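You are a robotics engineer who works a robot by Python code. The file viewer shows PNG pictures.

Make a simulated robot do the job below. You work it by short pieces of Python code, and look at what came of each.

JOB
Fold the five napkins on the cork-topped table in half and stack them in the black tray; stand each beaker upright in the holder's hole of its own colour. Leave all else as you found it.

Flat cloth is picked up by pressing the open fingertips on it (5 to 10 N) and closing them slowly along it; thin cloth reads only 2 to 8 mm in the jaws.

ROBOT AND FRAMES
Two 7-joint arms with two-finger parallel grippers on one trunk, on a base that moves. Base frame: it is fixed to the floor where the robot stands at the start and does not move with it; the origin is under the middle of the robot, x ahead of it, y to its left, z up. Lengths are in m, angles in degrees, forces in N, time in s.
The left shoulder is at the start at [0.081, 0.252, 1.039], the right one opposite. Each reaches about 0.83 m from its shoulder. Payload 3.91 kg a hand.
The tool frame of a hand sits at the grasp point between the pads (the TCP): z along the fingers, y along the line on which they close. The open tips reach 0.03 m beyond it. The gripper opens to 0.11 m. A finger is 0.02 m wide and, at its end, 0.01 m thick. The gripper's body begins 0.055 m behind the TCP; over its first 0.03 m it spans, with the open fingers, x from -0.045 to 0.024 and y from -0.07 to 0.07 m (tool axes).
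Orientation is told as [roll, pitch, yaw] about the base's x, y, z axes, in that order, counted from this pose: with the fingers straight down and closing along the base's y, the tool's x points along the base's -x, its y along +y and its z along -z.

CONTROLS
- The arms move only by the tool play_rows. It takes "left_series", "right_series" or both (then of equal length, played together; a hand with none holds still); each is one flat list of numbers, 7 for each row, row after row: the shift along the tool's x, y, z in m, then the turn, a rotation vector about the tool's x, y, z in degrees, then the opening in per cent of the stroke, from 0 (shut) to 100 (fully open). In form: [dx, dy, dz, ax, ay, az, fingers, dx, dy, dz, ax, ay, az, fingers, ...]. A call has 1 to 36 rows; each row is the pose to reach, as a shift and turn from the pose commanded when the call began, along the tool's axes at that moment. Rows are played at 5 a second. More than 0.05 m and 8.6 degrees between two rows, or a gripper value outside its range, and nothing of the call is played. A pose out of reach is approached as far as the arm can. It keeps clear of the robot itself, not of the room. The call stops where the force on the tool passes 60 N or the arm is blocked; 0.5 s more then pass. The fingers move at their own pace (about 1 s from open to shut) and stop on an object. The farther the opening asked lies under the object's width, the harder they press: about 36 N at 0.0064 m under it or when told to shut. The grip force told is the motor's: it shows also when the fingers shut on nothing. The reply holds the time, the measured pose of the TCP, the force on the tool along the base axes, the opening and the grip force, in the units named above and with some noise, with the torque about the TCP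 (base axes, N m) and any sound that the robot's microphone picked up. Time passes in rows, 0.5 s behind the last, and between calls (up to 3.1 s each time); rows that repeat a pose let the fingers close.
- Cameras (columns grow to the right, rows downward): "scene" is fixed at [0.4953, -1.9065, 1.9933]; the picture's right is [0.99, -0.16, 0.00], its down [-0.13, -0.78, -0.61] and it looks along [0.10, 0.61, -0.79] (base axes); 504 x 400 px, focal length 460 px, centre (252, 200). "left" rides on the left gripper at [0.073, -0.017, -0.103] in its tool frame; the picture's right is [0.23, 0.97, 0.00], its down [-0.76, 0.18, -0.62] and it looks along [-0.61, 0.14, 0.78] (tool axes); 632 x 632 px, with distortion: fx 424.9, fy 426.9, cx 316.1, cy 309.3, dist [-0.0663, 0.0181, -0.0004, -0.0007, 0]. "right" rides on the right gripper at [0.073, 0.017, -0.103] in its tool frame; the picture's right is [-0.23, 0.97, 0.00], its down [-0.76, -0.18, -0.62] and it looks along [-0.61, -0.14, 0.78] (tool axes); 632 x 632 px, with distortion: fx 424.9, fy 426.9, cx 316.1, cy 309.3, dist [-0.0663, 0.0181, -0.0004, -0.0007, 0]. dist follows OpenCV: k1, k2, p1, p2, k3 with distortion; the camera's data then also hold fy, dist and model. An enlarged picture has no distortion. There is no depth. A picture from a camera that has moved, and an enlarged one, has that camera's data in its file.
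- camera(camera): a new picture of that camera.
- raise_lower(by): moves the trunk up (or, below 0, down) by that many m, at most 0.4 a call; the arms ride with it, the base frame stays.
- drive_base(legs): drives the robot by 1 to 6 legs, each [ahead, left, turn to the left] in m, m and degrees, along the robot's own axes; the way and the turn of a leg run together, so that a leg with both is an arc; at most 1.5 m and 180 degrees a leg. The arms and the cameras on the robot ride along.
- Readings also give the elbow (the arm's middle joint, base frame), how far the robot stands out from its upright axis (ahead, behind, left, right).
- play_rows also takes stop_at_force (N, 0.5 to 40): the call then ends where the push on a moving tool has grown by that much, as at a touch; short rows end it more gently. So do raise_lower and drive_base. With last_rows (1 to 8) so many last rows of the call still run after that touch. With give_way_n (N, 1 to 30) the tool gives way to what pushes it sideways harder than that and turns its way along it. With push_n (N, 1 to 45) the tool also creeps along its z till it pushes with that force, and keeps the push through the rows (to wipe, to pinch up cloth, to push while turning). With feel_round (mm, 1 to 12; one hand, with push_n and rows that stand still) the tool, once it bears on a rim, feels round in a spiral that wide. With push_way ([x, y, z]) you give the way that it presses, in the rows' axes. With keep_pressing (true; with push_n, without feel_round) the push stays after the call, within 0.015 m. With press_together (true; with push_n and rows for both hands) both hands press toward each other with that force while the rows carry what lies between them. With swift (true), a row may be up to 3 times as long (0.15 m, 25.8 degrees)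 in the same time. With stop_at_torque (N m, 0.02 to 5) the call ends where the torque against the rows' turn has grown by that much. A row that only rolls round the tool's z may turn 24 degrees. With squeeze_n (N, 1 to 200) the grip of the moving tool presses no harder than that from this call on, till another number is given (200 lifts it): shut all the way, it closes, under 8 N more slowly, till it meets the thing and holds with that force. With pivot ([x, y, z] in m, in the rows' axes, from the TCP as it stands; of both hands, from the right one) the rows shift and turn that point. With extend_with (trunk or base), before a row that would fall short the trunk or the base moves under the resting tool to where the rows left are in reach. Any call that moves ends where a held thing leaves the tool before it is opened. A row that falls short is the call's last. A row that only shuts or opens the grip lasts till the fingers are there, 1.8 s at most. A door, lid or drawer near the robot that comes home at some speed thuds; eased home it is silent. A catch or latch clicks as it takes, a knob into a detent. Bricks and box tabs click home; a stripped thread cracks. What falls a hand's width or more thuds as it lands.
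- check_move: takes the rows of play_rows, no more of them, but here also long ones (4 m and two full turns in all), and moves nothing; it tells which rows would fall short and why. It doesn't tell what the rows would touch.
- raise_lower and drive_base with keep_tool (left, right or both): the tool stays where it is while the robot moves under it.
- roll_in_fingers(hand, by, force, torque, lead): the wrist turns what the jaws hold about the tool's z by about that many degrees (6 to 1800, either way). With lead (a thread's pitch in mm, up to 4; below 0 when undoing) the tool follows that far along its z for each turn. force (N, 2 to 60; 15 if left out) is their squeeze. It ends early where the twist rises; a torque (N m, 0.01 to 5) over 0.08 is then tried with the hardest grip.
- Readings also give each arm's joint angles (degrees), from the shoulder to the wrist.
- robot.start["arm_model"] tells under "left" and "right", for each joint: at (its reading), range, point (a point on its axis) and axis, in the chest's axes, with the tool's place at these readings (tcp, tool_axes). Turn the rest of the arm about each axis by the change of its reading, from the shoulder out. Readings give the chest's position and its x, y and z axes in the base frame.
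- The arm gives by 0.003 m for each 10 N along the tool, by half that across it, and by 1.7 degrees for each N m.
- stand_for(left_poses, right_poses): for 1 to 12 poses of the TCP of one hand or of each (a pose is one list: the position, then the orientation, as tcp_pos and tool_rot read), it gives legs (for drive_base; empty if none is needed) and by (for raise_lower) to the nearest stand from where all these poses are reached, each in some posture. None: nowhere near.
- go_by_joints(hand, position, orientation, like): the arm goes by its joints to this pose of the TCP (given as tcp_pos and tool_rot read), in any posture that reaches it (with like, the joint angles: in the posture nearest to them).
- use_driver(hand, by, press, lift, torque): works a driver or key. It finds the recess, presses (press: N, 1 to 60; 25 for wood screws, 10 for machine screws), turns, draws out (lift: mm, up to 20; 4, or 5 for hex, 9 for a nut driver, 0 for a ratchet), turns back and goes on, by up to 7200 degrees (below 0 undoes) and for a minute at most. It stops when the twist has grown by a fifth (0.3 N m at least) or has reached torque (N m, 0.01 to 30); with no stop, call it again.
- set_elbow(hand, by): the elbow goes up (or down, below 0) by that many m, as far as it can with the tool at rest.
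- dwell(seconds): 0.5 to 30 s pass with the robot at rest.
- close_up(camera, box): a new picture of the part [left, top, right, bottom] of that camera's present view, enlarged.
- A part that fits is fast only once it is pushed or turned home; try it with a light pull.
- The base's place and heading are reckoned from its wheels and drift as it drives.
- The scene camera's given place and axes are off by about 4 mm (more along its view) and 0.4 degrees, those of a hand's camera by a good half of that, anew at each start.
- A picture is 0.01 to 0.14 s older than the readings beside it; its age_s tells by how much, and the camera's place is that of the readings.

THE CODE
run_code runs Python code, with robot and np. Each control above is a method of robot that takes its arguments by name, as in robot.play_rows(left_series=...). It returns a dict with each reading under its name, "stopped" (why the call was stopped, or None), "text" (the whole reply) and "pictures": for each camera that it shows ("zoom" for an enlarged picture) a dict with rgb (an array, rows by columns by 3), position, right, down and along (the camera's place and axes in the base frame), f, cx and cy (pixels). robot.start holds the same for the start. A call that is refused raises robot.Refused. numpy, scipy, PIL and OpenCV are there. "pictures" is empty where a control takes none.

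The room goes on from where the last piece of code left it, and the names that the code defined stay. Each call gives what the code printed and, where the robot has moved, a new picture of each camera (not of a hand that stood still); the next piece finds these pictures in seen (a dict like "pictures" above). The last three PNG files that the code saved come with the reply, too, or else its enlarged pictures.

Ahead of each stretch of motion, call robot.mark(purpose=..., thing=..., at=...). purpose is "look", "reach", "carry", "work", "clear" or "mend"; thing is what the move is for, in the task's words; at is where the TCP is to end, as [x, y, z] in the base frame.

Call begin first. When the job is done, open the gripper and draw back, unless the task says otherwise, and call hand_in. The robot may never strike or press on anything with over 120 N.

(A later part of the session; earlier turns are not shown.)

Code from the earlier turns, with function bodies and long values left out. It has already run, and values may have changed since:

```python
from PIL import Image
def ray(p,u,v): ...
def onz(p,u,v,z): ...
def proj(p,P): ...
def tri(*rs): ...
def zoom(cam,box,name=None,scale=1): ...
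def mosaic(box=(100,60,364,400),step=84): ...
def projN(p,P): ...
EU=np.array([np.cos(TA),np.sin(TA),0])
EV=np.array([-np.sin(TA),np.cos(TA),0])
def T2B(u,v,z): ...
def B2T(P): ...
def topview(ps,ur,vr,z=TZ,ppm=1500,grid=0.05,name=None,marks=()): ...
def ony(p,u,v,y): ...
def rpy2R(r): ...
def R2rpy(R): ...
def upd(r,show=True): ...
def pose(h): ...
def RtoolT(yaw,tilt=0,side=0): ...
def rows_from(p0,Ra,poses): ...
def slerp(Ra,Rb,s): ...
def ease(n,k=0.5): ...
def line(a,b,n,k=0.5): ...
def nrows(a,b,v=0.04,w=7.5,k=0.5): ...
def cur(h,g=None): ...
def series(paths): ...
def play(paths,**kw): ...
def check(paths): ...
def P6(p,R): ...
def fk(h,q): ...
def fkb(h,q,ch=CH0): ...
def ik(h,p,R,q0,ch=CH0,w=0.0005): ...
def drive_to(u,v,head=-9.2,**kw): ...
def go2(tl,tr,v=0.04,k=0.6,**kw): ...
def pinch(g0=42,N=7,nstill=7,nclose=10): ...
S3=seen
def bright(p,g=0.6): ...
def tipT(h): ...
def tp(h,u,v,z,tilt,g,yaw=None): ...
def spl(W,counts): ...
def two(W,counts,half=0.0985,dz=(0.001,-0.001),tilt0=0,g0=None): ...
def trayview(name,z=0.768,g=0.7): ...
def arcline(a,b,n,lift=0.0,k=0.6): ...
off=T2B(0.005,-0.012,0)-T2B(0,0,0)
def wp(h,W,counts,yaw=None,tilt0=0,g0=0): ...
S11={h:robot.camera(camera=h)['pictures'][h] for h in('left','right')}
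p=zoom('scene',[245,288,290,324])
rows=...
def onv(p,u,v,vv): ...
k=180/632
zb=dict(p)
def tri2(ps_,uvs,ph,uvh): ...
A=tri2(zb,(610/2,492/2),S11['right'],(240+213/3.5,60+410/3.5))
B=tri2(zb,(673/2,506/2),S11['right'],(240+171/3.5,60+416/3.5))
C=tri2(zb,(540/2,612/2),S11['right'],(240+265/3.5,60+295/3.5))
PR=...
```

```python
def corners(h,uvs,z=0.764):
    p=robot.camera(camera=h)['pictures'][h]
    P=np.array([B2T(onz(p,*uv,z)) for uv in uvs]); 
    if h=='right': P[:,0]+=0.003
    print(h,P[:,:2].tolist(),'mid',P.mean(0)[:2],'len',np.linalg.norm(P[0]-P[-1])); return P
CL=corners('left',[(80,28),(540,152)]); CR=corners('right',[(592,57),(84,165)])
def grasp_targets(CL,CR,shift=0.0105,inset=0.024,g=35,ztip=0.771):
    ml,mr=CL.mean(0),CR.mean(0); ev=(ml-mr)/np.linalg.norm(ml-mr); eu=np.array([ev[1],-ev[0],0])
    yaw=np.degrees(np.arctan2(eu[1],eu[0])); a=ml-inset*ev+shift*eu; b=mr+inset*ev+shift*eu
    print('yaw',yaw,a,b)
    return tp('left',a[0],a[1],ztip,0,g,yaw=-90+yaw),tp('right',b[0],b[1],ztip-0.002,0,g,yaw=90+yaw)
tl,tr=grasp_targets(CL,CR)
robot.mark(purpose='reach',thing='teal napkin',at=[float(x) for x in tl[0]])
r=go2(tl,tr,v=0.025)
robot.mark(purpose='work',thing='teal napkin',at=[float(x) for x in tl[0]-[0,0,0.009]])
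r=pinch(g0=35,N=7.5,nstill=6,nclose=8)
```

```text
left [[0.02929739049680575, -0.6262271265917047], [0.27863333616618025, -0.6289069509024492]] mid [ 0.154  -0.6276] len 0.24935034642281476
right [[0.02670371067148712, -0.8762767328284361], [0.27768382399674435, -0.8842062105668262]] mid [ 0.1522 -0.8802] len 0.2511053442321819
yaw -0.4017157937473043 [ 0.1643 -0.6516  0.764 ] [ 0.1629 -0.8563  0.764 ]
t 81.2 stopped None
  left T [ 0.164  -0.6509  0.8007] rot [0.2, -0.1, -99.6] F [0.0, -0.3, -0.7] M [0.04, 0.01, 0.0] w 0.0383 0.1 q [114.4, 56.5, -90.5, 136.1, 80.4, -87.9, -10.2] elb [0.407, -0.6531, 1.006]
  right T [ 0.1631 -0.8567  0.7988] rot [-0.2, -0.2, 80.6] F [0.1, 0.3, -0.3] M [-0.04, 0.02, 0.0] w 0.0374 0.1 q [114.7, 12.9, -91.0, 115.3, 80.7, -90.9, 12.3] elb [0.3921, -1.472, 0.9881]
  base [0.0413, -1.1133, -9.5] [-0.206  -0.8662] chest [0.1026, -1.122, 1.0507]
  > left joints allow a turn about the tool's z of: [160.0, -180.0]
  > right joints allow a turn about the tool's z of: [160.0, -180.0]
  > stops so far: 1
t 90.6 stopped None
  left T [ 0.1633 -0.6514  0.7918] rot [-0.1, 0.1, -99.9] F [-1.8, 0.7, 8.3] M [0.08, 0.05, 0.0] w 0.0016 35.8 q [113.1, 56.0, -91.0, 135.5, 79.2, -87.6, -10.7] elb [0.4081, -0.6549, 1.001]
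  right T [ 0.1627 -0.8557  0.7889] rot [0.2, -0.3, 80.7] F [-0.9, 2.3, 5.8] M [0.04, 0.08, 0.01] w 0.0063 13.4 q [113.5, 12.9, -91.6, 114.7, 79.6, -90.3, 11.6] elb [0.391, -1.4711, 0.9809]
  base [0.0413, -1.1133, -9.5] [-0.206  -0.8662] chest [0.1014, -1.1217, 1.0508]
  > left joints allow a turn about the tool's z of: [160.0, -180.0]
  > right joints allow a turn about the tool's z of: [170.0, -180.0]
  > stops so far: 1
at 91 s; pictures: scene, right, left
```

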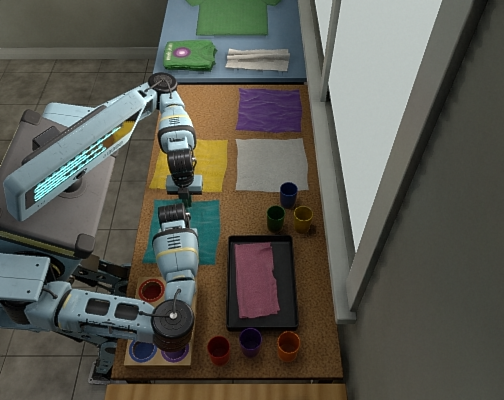

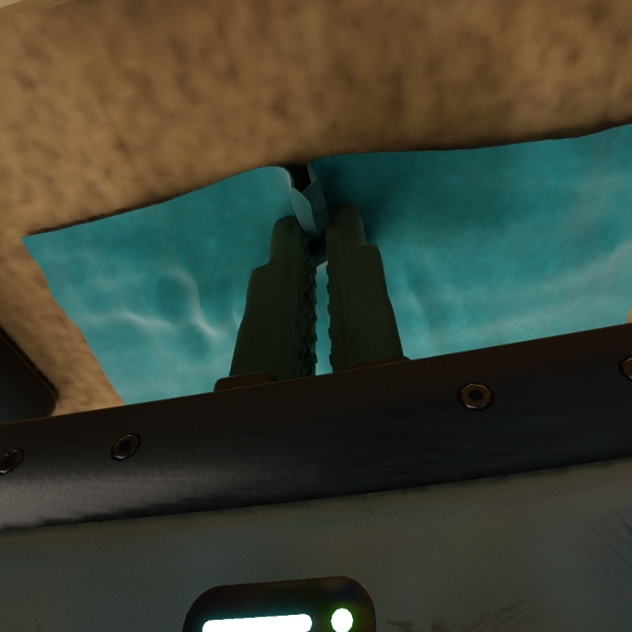

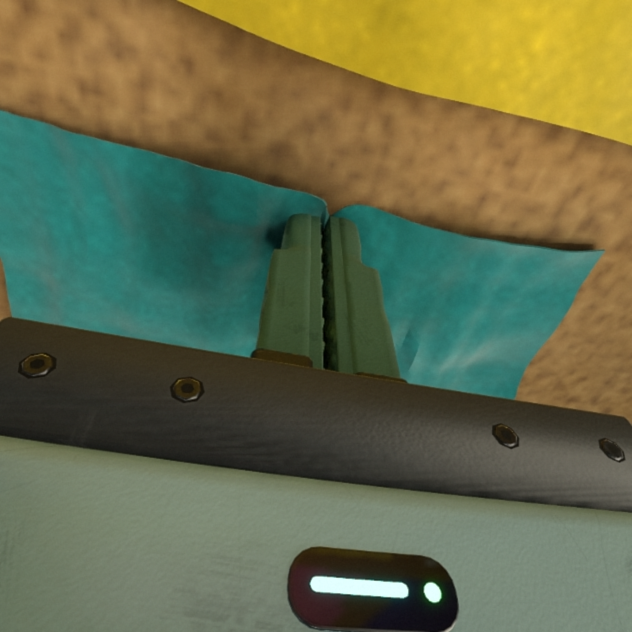

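```python
S12=seen
p=zoom('left',[260,150,400,290]); Image.fromarray(bright(p)['rgb']).save('a.png')
p=zoom('right',[245,135,385,275]); Image.fromarray(bright(p)['rgb']).save('b.png')
corners('left',[(603,251)]); corners('right',[(22,239)])
p=zoom('scene',[135,190,235,270],'c.png',2)
r=robot.camera(camera='right'); print(r['text'])
```

```text
left [[0.2654344527325368, -0.630045654241935]] mid [ 0.2654 -0.63  ] len 0.0
right [[0.26304368480043344, -0.8834349289265626]] mid [ 0.263  -0.8834] len 0.0
taken
at 91 s; pictures: a.png, b.png, c.png
```

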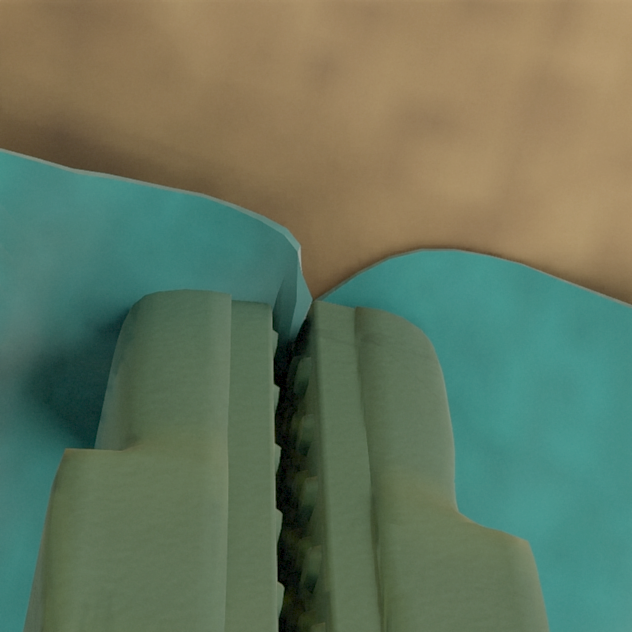

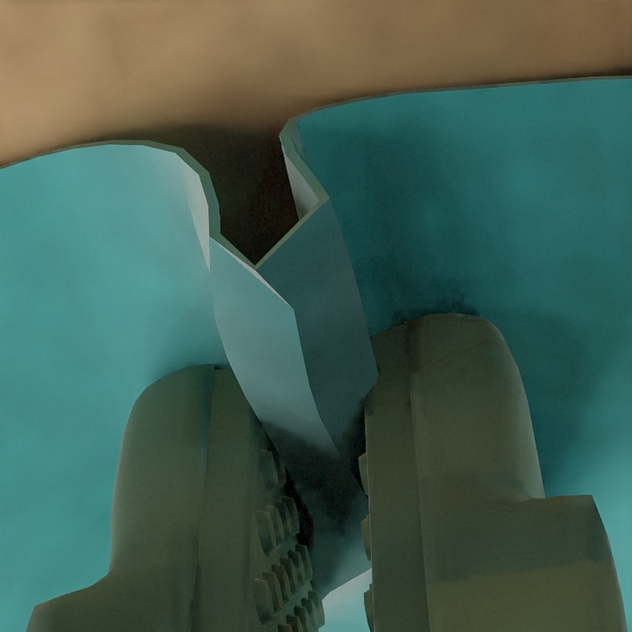

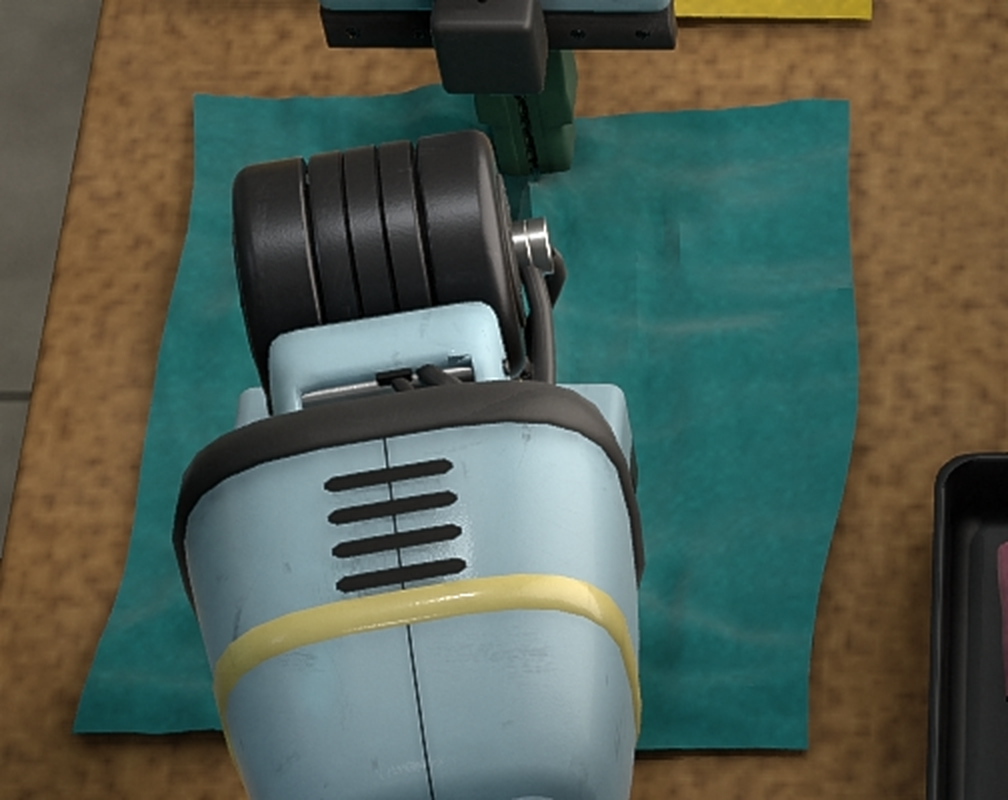

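```python
for uv in [(194,95),(73,732),(849,100),(808,750)]: print(B2T(onz(p,uv[0]/2,uv[1]/2,0.763))+[0.006,-0.012,0])
rows=[0,0,-0.002,0,0,0,0, 0,0,-0.004,0,0,0,0, 0,0,-0.006,0,0,0,0]
r=upd(robot.play_rows(left_series=rows,right_series=rows))
```

```text
[ 0.044  -0.6275  0.763 ]
[ 0.039 -0.875  0.763]
[ 0.2663 -0.63    0.763 ]
[ 0.2643 -0.8816  0.763 ]
t 91.8 stopped None
  left T [ 0.1639 -0.651   0.7942] rot [-0.1, 0.0, -99.9] F [-0.3, -1.1, -0.3] M [-0.02, 0.0, 0.0] w 0.0016 36.3 q [113.4, 56.3, -90.6, 135.7, 79.6, -87.8, -10.7] elb [0.4071, -0.6542, 1.002]
  right T [ 0.1635 -0.856   0.7915] rot [0.2, 0.1, 80.3] F [0.9, 1.3, 0.3] M [0.02, 0.04, 0.01] w 0.0018 36.0 q [113.8, 12.7, -91.3, 114.6, 80.1, -90.8, 12.2] elb [0.3921, -1.47, 0.982]
  base [0.0414, -1.1133, -9.5] [-0.2059 -0.8662] chest [0.1026, -1.1221, 1.0508]
  > left joints allow a turn about the tool's z of: [160.0, -180.0]
  > right joints allow a turn about the tool's z of: [160.0, -180.0]
  > stops so far: 1
at 92 s; pictures: scene, right
```

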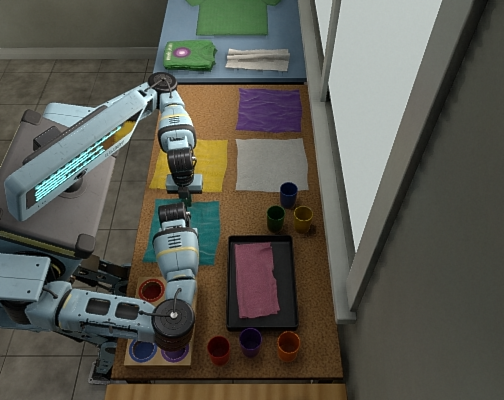

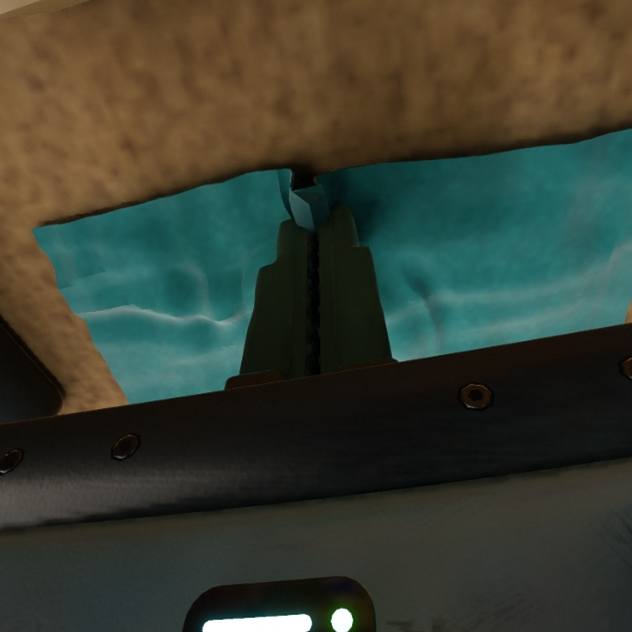

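```python
robot.mark(purpose='work',thing='teal napkin',at=[float(x) for x in T2B(0.215,-0.69,0.962)])
W=[[0.166,-0.756,0.83,0,0],[0.18,-0.765,0.895,0,0],[0.215,-0.79,0.93,0,0]]
r=play(two(W,[5,4,4],half=0.1015,g0=0))
S13=seen
zs=zoom('scene',[150,170,260,258],'c.png',2)
p=zoom('left',[220,50,420,250]); Image.fromarray(bright(p)['rgb']).save('a.png')
p=zoom('right',[220,50,420,250]); Image.fromarray(bright(p)['rgb']).save('b.png')
```

```text
t 94.9 stopped None
  left T [ 0.2148 -0.6891  0.9616] rot [0.1, 0.2, -99.1] F [-0.1, -0.5, -0.9] M [0.0, -0.01, -0.01] w 0.0016 36.0 q [132.1, 44.7, -78.7, 121.3, 104.2, -101.6, -11.0] elb [0.4462, -0.7083, 1.083]
  right T [ 0.2148 -0.8926  0.9593] rot [-0.4, 0.0, 81.2] F [0.4, 0.5, -0.5] M [-0.02, 0.05, 0.0] w 0.0018 36.5 q [131.2, 18.2, -79.0, 108.3, 100.9, -100.3, 1.1] elb [0.3822, -1.5008, 1.0879]
  base [0.0413, -1.1133, -9.5] [-0.206  -0.8662] chest [0.1023, -1.1221, 1.0508]
  > left joints allow a turn about the tool's z of: [160.0, -190.0]
  > right joints allow a turn about the tool's z of: [180.0, -170.0]
  > stops so far: 1
at 96 s; pictures: scene, right, left, c.png, a.png, b.png
```

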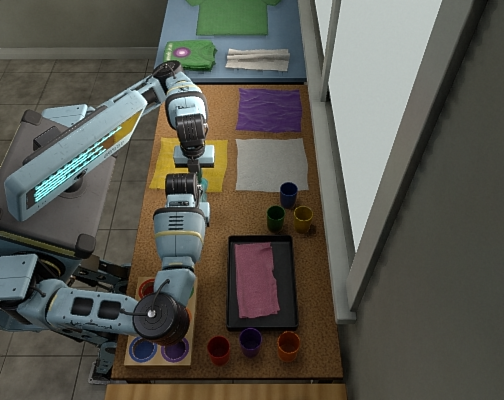

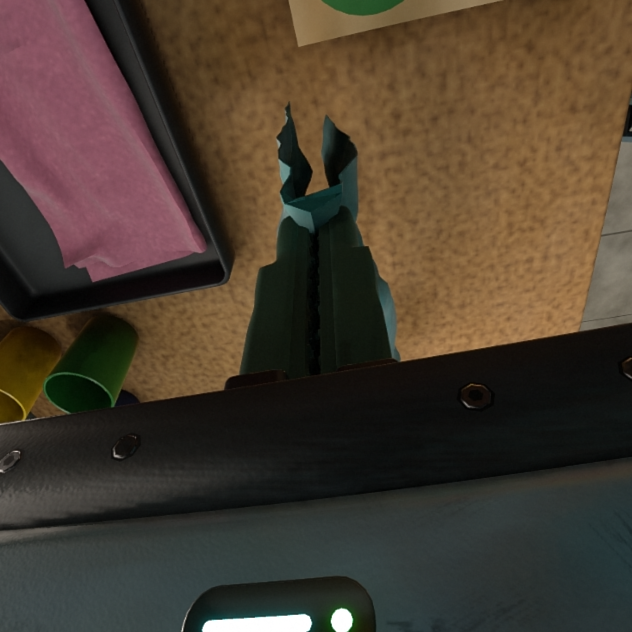

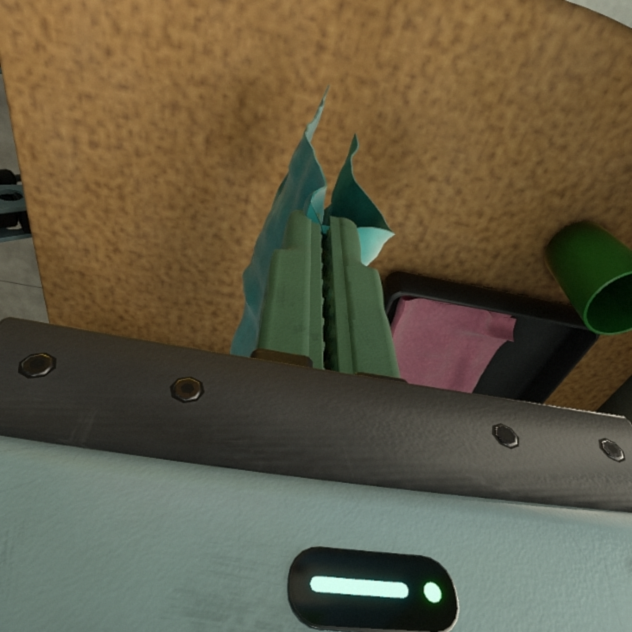

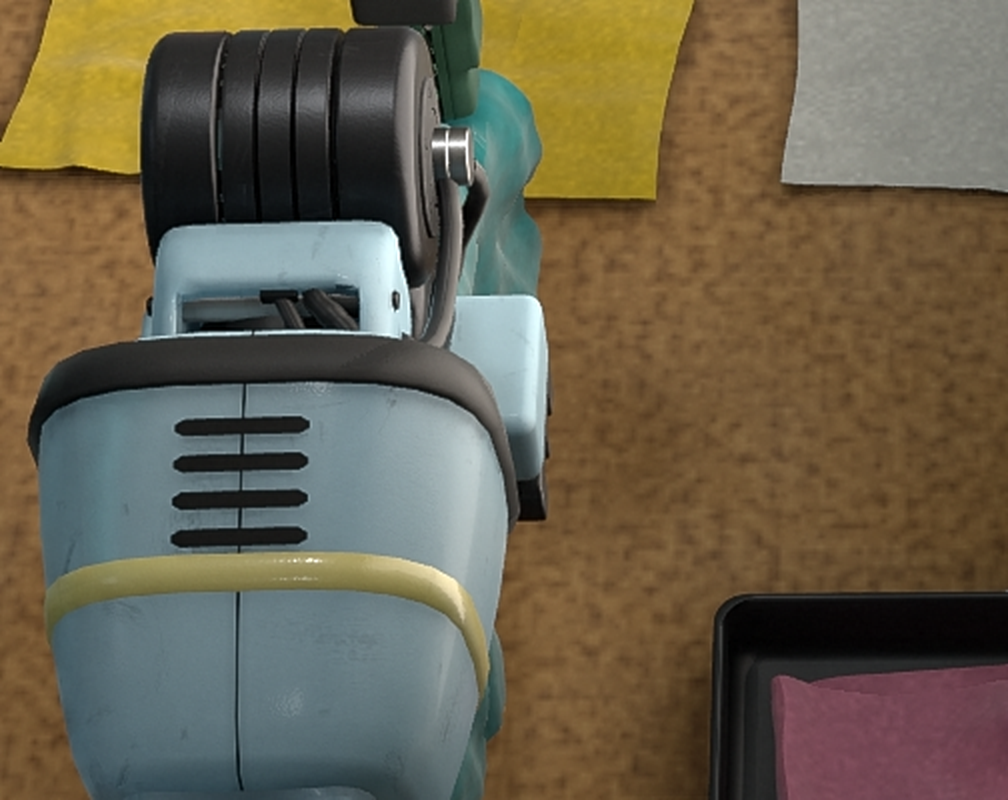

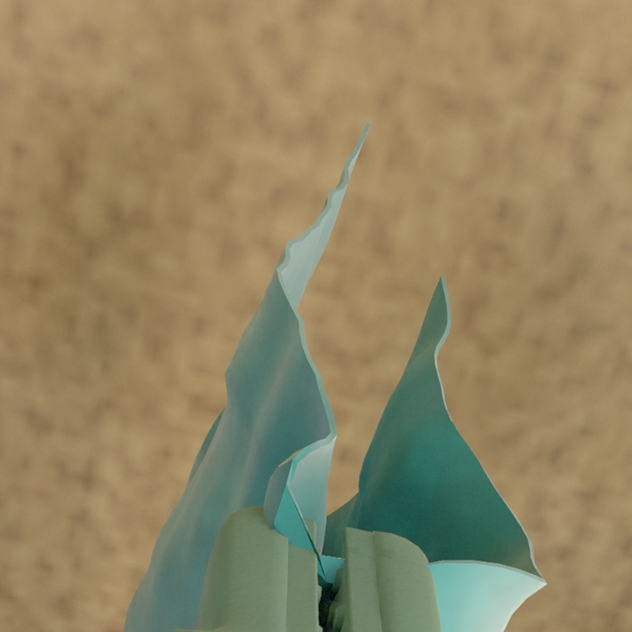

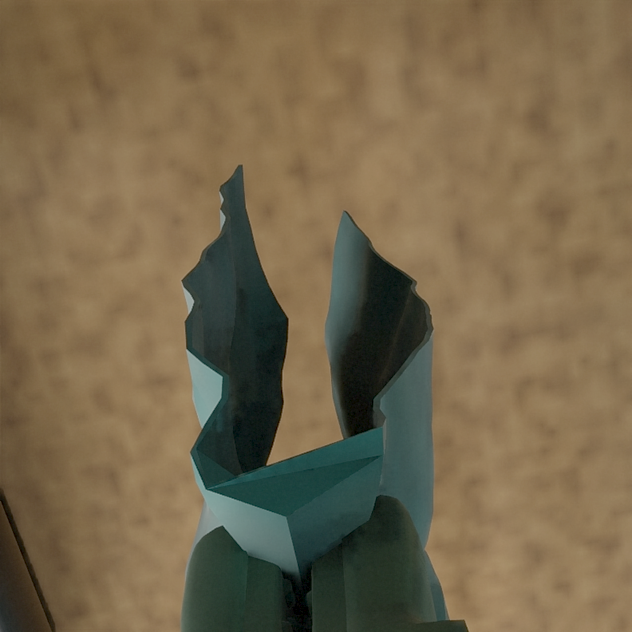

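```python
def layW(du,vc,dz,first):
    return first+[[0.452+du,vc,0.915+dz,12,0],[0.464+du,vc,0.894+dz,13,0],[0.452+du,vc,0.875+dz,14,0],[0.427+du,vc,0.858+dz,17,0],[0.400+du,vc,0.836+dz,20,0],[0.377+du,vc,0.807+dz,23,0],[0.360+du,vc,0.779+dz,25,0]]
vc=-0.938
PP=two(layW(0,vc,0.006,[[0.35,-0.89,0.935,7,0]]),[7,5,3,2,3,3,3,4],half=0.1015)
robot.mark(purpose='carry',thing='teal napkin',at=[float(x) for x in PP['left'][-1][0]])
r=play(PP)
zoom('scene',[210,225,320,335],'c.png',2);
```

```text
t 102.2 stopped None
  left T [ 0.3473 -0.8362  0.8132] rot [24.8, -0.2, -99.2] F [-0.7, -0.9, -0.3] M [-0.04, -0.05, -0.02] w 0.0016 36.1 q [121.3, 18.6, -96.5, 100.5, 61.7, -80.6, -3.8] elb [0.4938, -0.853, 1.024]
  right T [ 0.3456 -1.0394  0.81  ] rot [-24.9, -0.3, 80.8] F [0.4, 1.2, -0.1] M [0.03, 0.04, 0.01] w 0.0018 35.6 q [115.2, 42.0, -89.9, 112.4, 58.5, -79.1, -16.8] elb [0.305, -1.6151, 1.001]
  base [0.0413, -1.1133, -9.5] [-0.206  -0.8662] chest [0.1025, -1.1221, 1.0511]
  > left joints allow a turn about the tool's z of: [180.0, -240.0]
  > right joints allow a turn about the tool's z of: [230.0, -170.0]
  > stops so far: 1
at 102 s; pictures: scene, right, left, c.png
```

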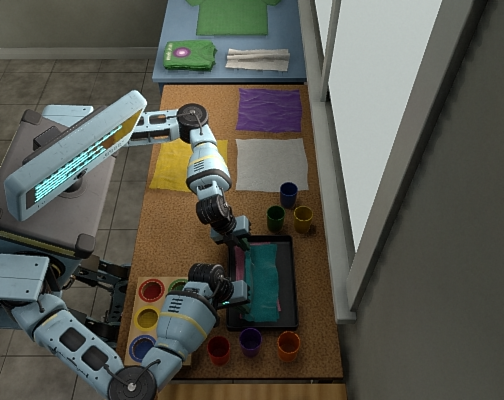

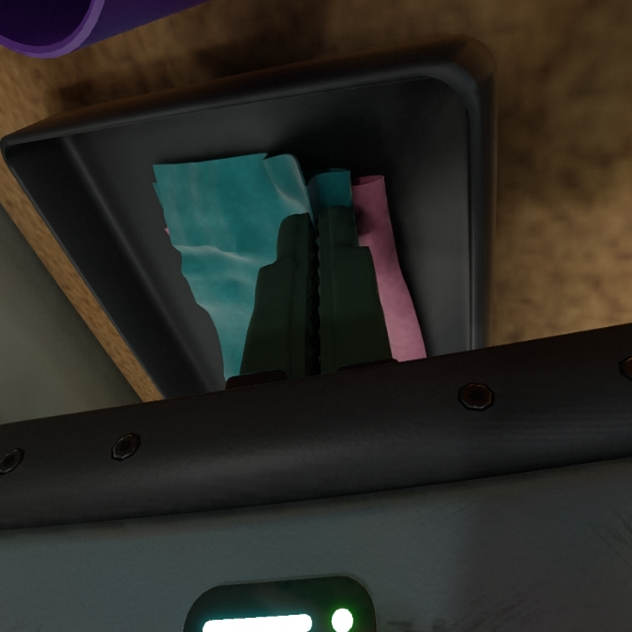

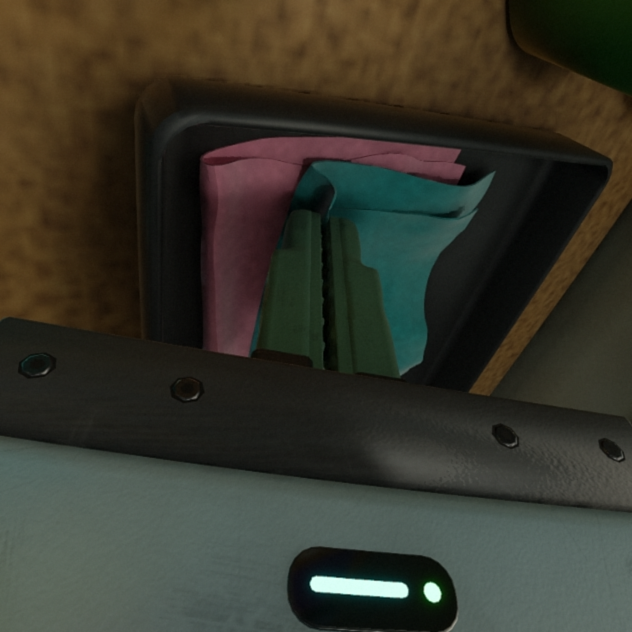

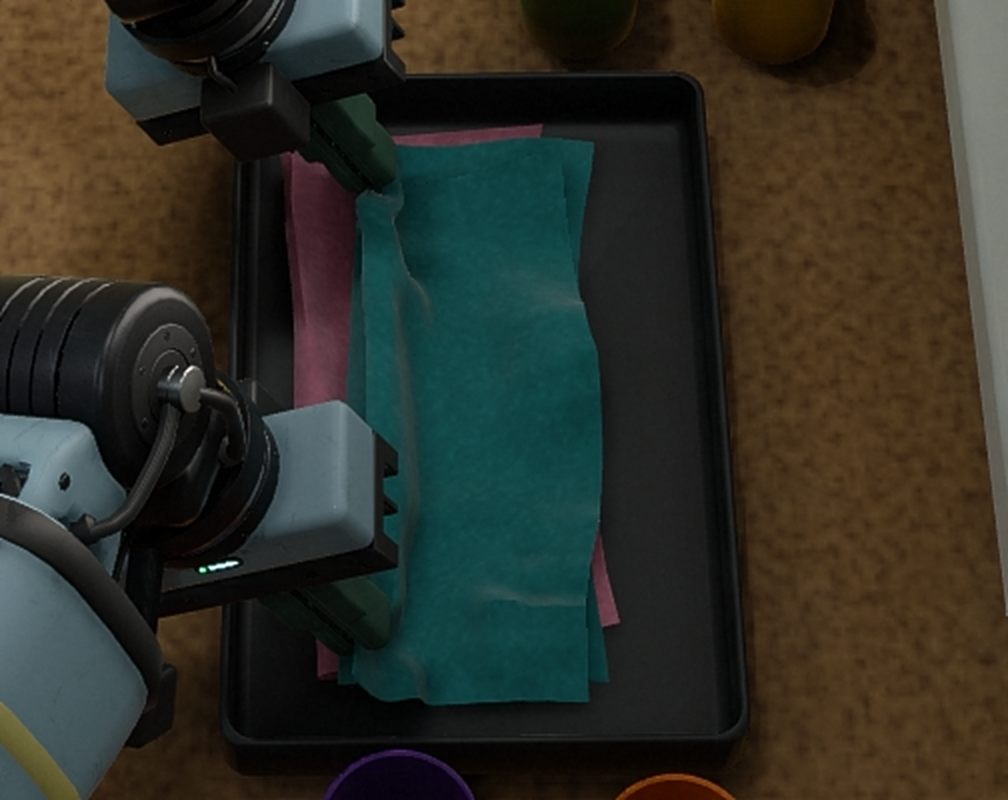

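```python
def release(du,vc,dz,end,half=0.1015):
    W=[[0.357+du,vc,0.779+dz,24,18],[0.354+du,vc,0.788+dz,22,24],[0.340+du,vc,0.832+dz*0.7,15,30]]+end
    return W
robot.mark(purpose='clear',thing='teal napkin',at=[float(x) for x in T2B(0.163,-0.70,0.9)])
W=release(0,vc,0.006,[[0.27,-0.89,0.872,7,33],[0.163,-0.80,0.875,0,35]])
r=play(two(W,[3,2,4,4,5],half=0.1015,tilt0=25,g0=0))
robot.mark(purpose='reach',thing='yellow napkin',at=[float(x) for x in T2B(0.163,-0.357,0.905)])
r=drive_to(-0.206,-0.866+0.342)
pt=trayview('c.png')
```

```text
t 106.4 stopped None
  left T [ 0.1625 -0.6989  0.9053] rot [0.3, 0.0, -99.3] F [0.2, -0.1, -0.5] M [0.02, 0.03, 0.0] w 0.0365 0.0 q [127.2, 46.4, -82.4, 134.3, 98.8, -95.6, -1.3] elb [0.4442, -0.7001, 1.0609]
  right T [ 0.1638 -0.9011  0.9046] rot [0.1, -0.1, 80.4] F [0.1, 0.1, 0.0] M [-0.01, 0.01, 0.01] w 0.0389 0.0 q [125.1, 20.2, -81.4, 121.0, 96.1, -96.9, 11.3] elb [0.3811, -1.513, 1.0541]
  base [0.0414, -1.1134, -9.5] [-0.2059 -0.8663] chest [0.1027, -1.1222, 1.0514]
  > left joints allow a turn about the tool's z of: [170.0, -170.0]
  > right joints allow a turn about the tool's z of: [160.0, -180.0]
  > stops so far: 1
leg [-0.0010458702808738146, 0.34225327378125414, 0.3000000000000007]
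t 110.1 stopped None
  left T [ 0.1621 -0.3508  0.9053] rot [0.3, 0.1, -99.1] F [0.0, -0.1, -0.2] M [0.02, 0.0, 0.0] w 0.0365 0.0 q [127.2, 46.3, -82.4, 134.2, 98.8, -95.6, -1.3] elb [0.498, -0.357, 1.0609]
  right T [ 0.1642 -0.5526  0.9043] rot [0.1, -0.1, 80.7] F [0.3, 0.0, -0.1] M [-0.01, 0.05, 0.0] w 0.0389 0.0 q [125.1, 20.2, -81.5, 121.0, 96.1, -96.9, 11.3] elb [0.438, -1.168, 1.0541]
  base [0.0952, -0.7695, -9.4] [-0.2077 -0.5182] chest [0.1581, -0.7794, 1.0515]
  > stops so far: 1
at 110 s; pictures: scene, right, left, c.png
```

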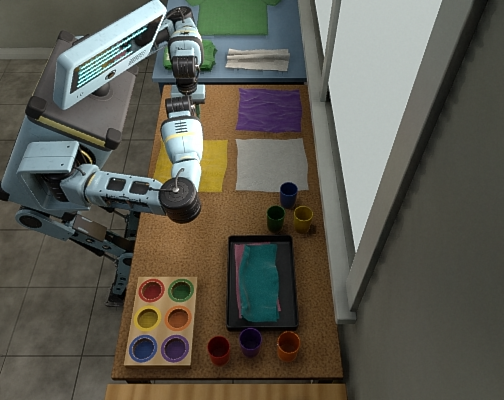

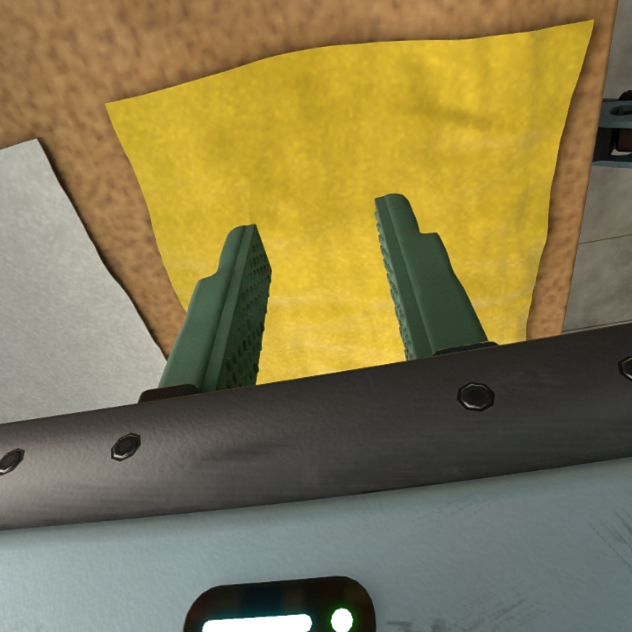

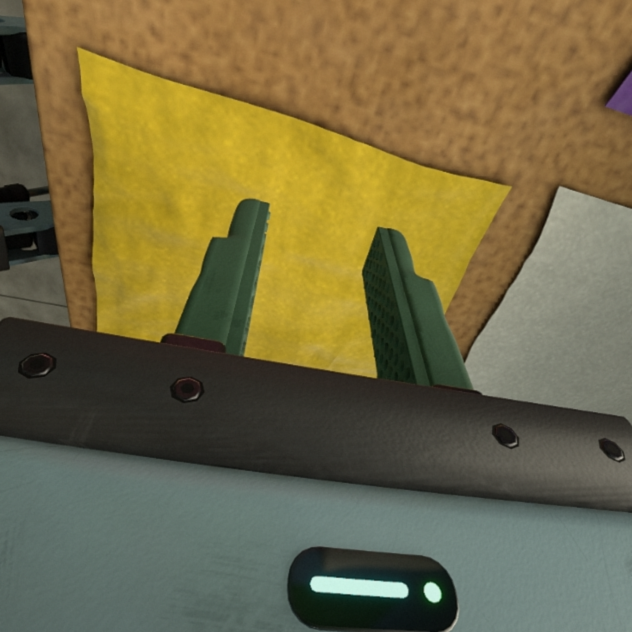

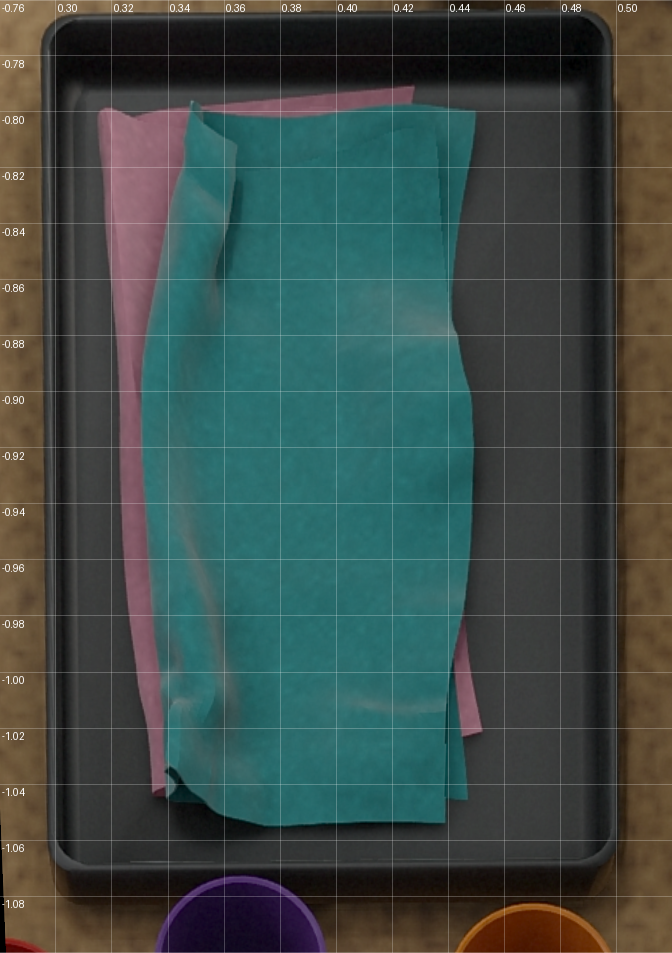

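```python
p=zoom('scene',[226,232,271,268]); Image.fromarray(bright(p)['rgb']).resize((1008,800),Image.LANCZOS).save('a.png')
p=zoom('scene',[226,292,271,328]); Image.fromarray(bright(p)['rgb']).resize((1008,800),Image.LANCZOS).save('b.png')
CL=corners('left',[(77,47),(513,187)]); CR=corners('right',[(594,19),(106,103)])
```

```text
left [[0.034211042263390216, -0.3292400438001099], [0.2854115820736776, -0.34683121380082865]] mid [ 0.1598 -0.338 ] len 0.25181572719545137
right [[0.01985673121003365, -0.5810647014709504], [0.27138174783728125, -0.6000014744907637]] mid [ 0.1456 -0.5905] len 0.2522368636058994
at 110 s; pictures: a.png, b.png
```

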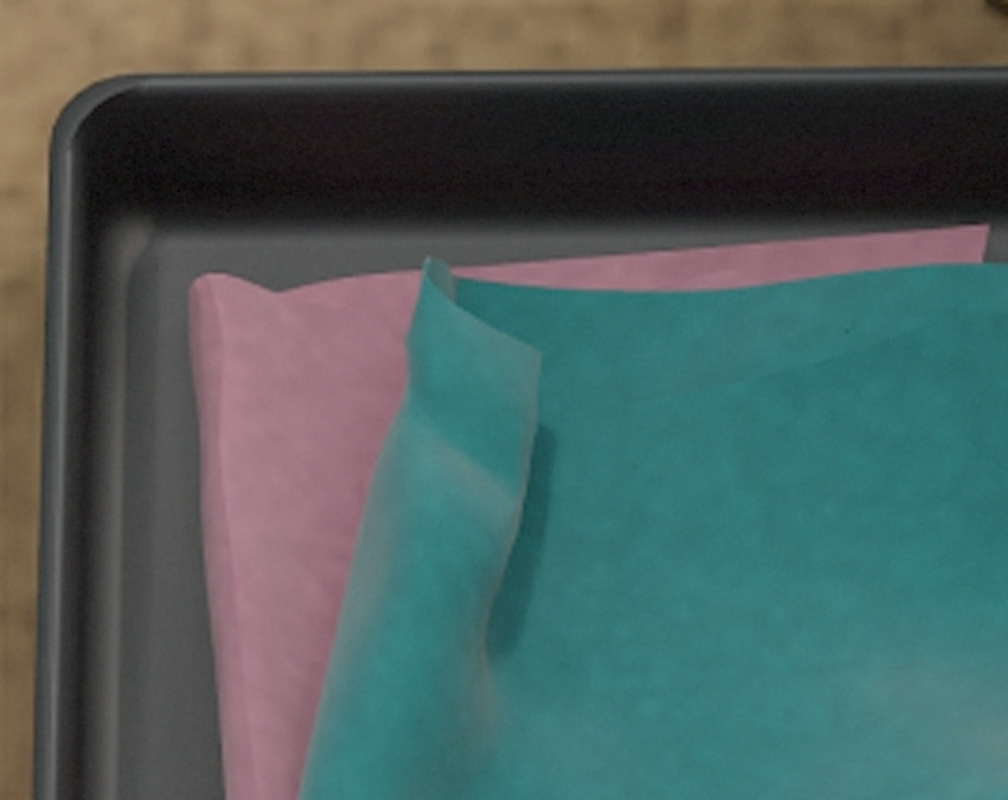

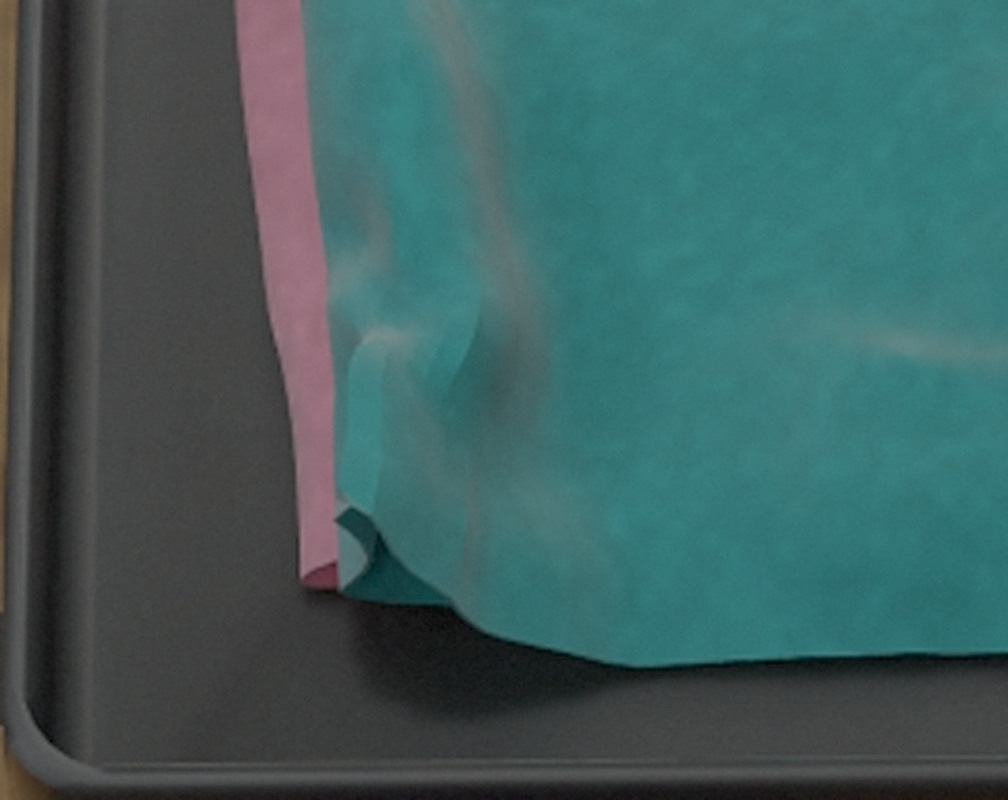

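```python
tl,tr=grasp_targets(CL,CR)
robot.mark(purpose='reach',thing='yellow napkin',at=[float(x) for x in tl[0]])
r=go2(tl,tr,v=0.025)
robot.mark(purpose='work',thing='yellow napkin',at=[float(x) for x in tl[0]-[0,0,0.009]])
def pinch(g0=35,N=6.5,nstill=6,nclose=7):
    rows=[]
    for i in range(nstill): rows+=[0,0,0,0,0,0,g0]
    for g in np.linspace(g0,0,nclose+1)[1:]: rows+=[0,0,0,0,0,0,float(g)]
    return upd(robot.play_rows(left_series=rows,right_series=rows,push_n=N))
r=pinch()
p=zoom('left',[260,150,400,290]); Image.fromarray(bright(p)['rgb']).save('a.png')
p=zoom('right',[245,135,385,275]); Image.fromarray(bright(p)['rgb']).save('b.png')
pz=zoom('scene',[140,125,240,205],'c.png',2)
```

```text
yaw -3.2170271709114444 [ 0.1689 -0.3626  0.764 ] [ 0.1574 -0.5672  0.764 ]
t 111.8 stopped None
  left T [ 0.1691 -0.3625  0.801 ] rot [0.0, 0.0, -102.3] F [0.1, 0.1, -0.6] M [0.0, 0.01, 0.0] w 0.0365 0.1 q [115.8, 43.9, -92.0, 132.1, 80.9, -88.4, -4.5] elb [0.504, -0.3679, 1.005]
  right T [ 0.1574 -0.5662  0.7986] rot [0.0, 0.0, 77.6] F [0.3, 0.0, -0.3] M [-0.01, 0.05, 0.01] w 0.0389 0.0 q [114.4, 23.3, -91.2, 124.1, 80.4, -90.7, 13.9] elb [0.426, -1.1831, 0.9901]
  base [0.0952, -0.7692, -9.4] [-0.2078 -0.5179] chest [0.158, -0.7787, 1.0519]
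  > left joints allow a turn about the tool's z of: [160.0, -180.0]
  > right joints allow a turn about the tool's z of: [160.0, -180.0]
  > stops so far: 1
t 120.6 stopped None
  left T [ 0.1687 -0.3626  0.792 ] rot [0.0, -0.5, -102.4] F [0.0, -2.0, 6.4] M [-0.07, 0.04, 0.02] w 0.002 36.1 q [114.4, 44.2, -92.4, 131.8, 79.4, -87.4, -5.2] elb [0.5021, -0.366, 0.9989]
  right T [ 0.157  -0.566   0.7892] rot [-0.1, -0.4, 77.6] F [0.6, 2.2, 6.9] M [0.08, 0.02, 0.04] w 0.0065 12.6 q [113.2, 23.5, -91.9, 123.9, 78.7, -89.9, 13.7] elb [0.4251, -1.184, 0.983]
  base [0.0952, -0.7692, -9.4] [-0.2078 -0.5179] chest [0.1573, -0.7785, 1.0516]
  > left joints allow a turn about the tool's z of: [170.0, -180.0]
  > right joints allow a turn about the tool's z of: [160.0, -180.0]
  > stops so far: 1
at 121 s; pictures: scene, right, left, a.png, b.png, c.png
```

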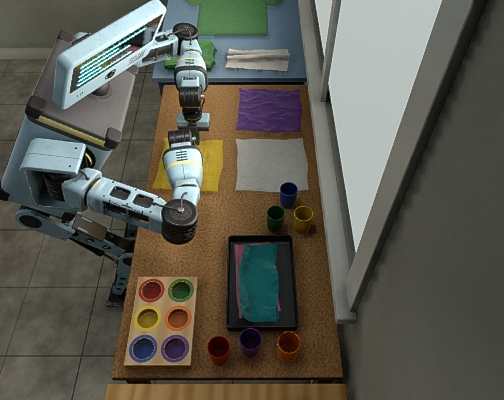

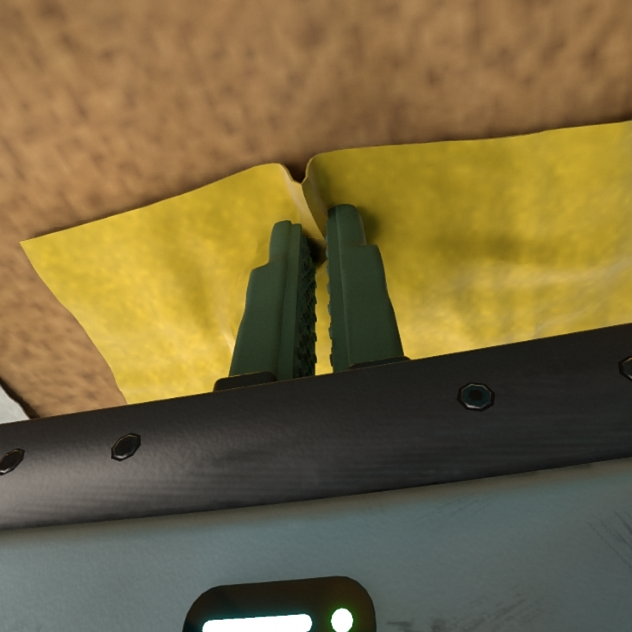

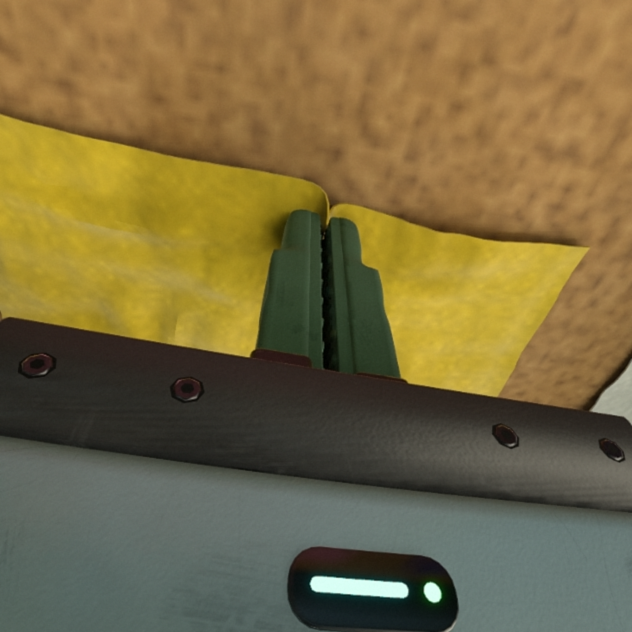

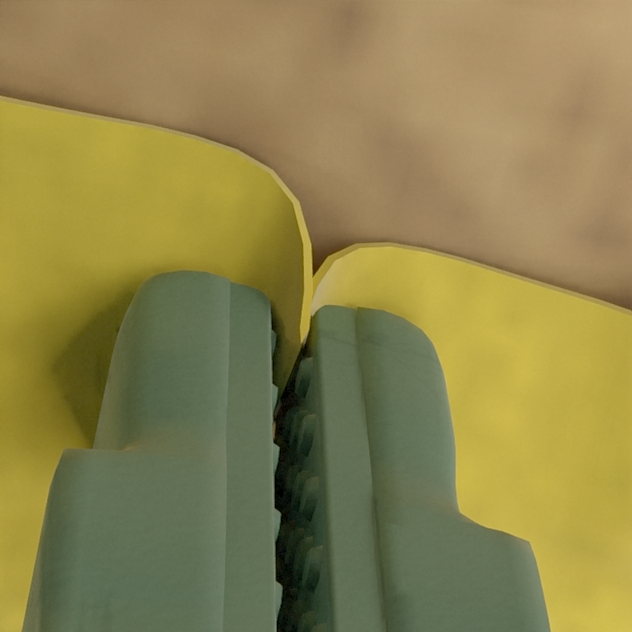

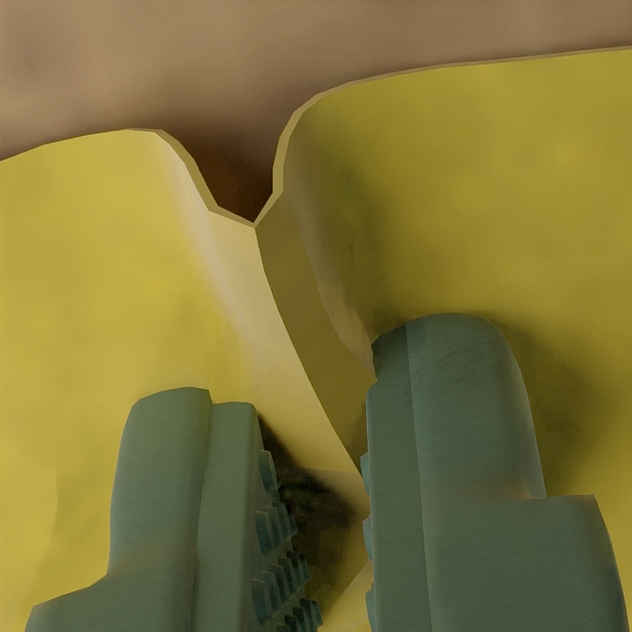

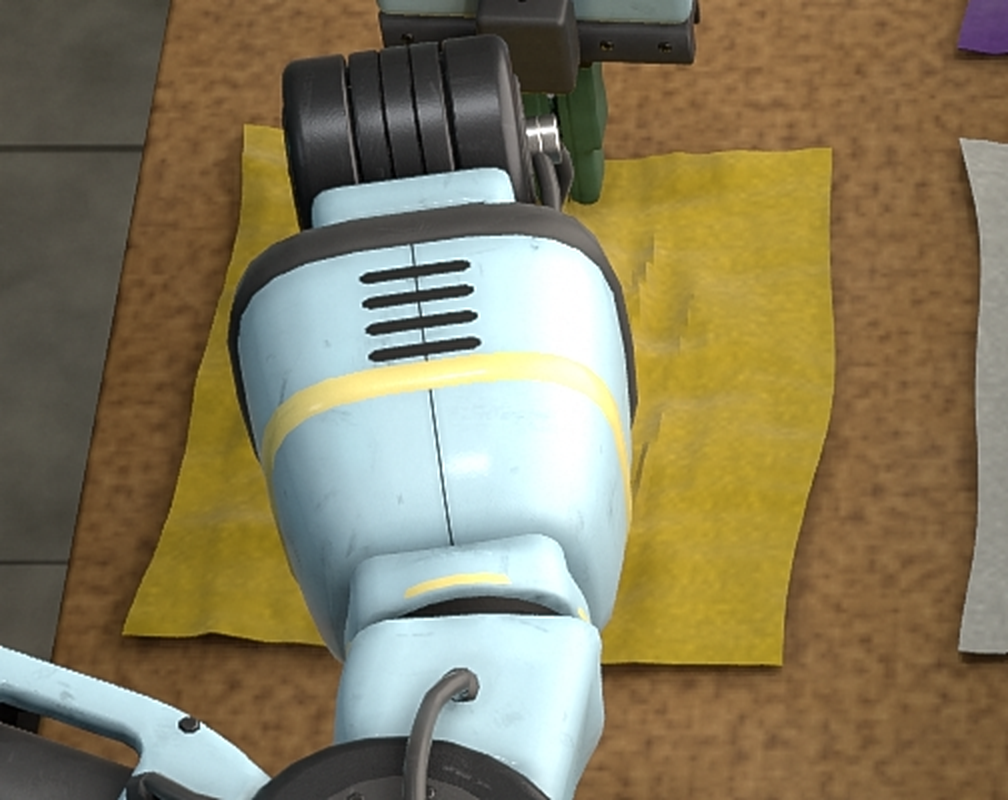

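```python
for uv in [(244,125),(122,635),(832,149),(782,665)]: print(B2T(onz(pz,uv[0]/2,uv[1]/2,0.763))+[0.006,-0.014,0])
def ease_off():
    rows=[0,0,-0.002,0,0,0,0, 0,0,-0.004,0,0,0,0, 0,0,-0.006,0,0,0,0]
    r=upd(robot.play_rows(left_series=rows,right_series=rows))
    return min(r['left_grip_force'],r['right_grip_force'])>30 and min(r['left_grip_width'],r['right_grip_width'])>0.001
robot.mark(purpose='work',thing='yellow napkin',at=[float(x) for x in T2B(0.25,-0.42,0.965)])
ok=ease_off(); print(ok)
if ok:
    W=[[0.165,-0.466,0.83,0,0],[0.185,-0.48,0.895,0,0],[0.25,-0.52,0.935,0,0]]
    r=play(two(W,[5,4,5],half=0.1015,g0=0))
```

```text
[ 0.0433 -0.3313  0.763 ]
[ 0.0301 -0.5812  0.763 ]
[ 0.2667 -0.3445  0.763 ]
[ 0.2589 -0.5949  0.763 ]
t 121.7 stopped None
  left T [ 0.1688 -0.362   0.7943] rot [-0.2, -0.3, -102.4] F [-0.2, -2.2, -0.6] M [-0.04, 0.04, 0.0] w 0.002 35.9 q [114.7, 44.2, -92.1, 131.9, 80.0, -87.8, -5.1] elb [0.5019, -0.366, 1.0]
  right T [ 0.1576 -0.5658  0.7924] rot [-0.1, -0.1, 77.6] F [0.8, 2.2, 0.0] M [0.05, 0.02, 0.03] w 0.0016 35.7 q [113.6, 23.3, -91.6, 123.8, 79.3, -90.4, 13.7] elb [0.425, -1.183, 0.985]
  base [0.0952, -0.7693, -9.4] [-0.2078 -0.518 ] chest [0.1581, -0.7787, 1.0519]
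  > left joints allow a turn about the tool's z of: [170.0, -180.0]
  > right joints allow a turn about the tool's z of: [160.0, -180.0]
  > stops so far: 1
True
t 125.0 stopped None
  left T [ 0.2492 -0.4196  0.9665] rot [0.4, 0.3, -99.5] F [0.1, -1.4, -0.5] M [-0.06, 0.05, -0.01] w 0.0018 35.7 q [132.0, 29.3, -79.6, 108.7, 101.5, -101.6, -9.0] elb [0.5339, -0.446, 1.09]
  right T [ 0.2497 -0.6227  0.9646] rot [-0.1, -0.2, 80.6] F [0.6, 1.6, -0.2] M [0.01, 0.05, 0.01] w 0.0016 36.2 q [131.7, 30.6, -79.6, 109.1, 101.6, -101.2, -9.6] elb [0.4037, -1.22, 1.088]
  base [0.0953, -0.7693, -9.4] [-0.2077 -0.518 ] chest [0.1582, -0.7787, 1.0511]
  > left joints allow a turn about the tool's z of: [160.0, -190.0]
  > right joints allow a turn about the tool's z of: [190.0, -160.0]
  > stops so far: 1
at 125 s; pictures: scene, right, left
```

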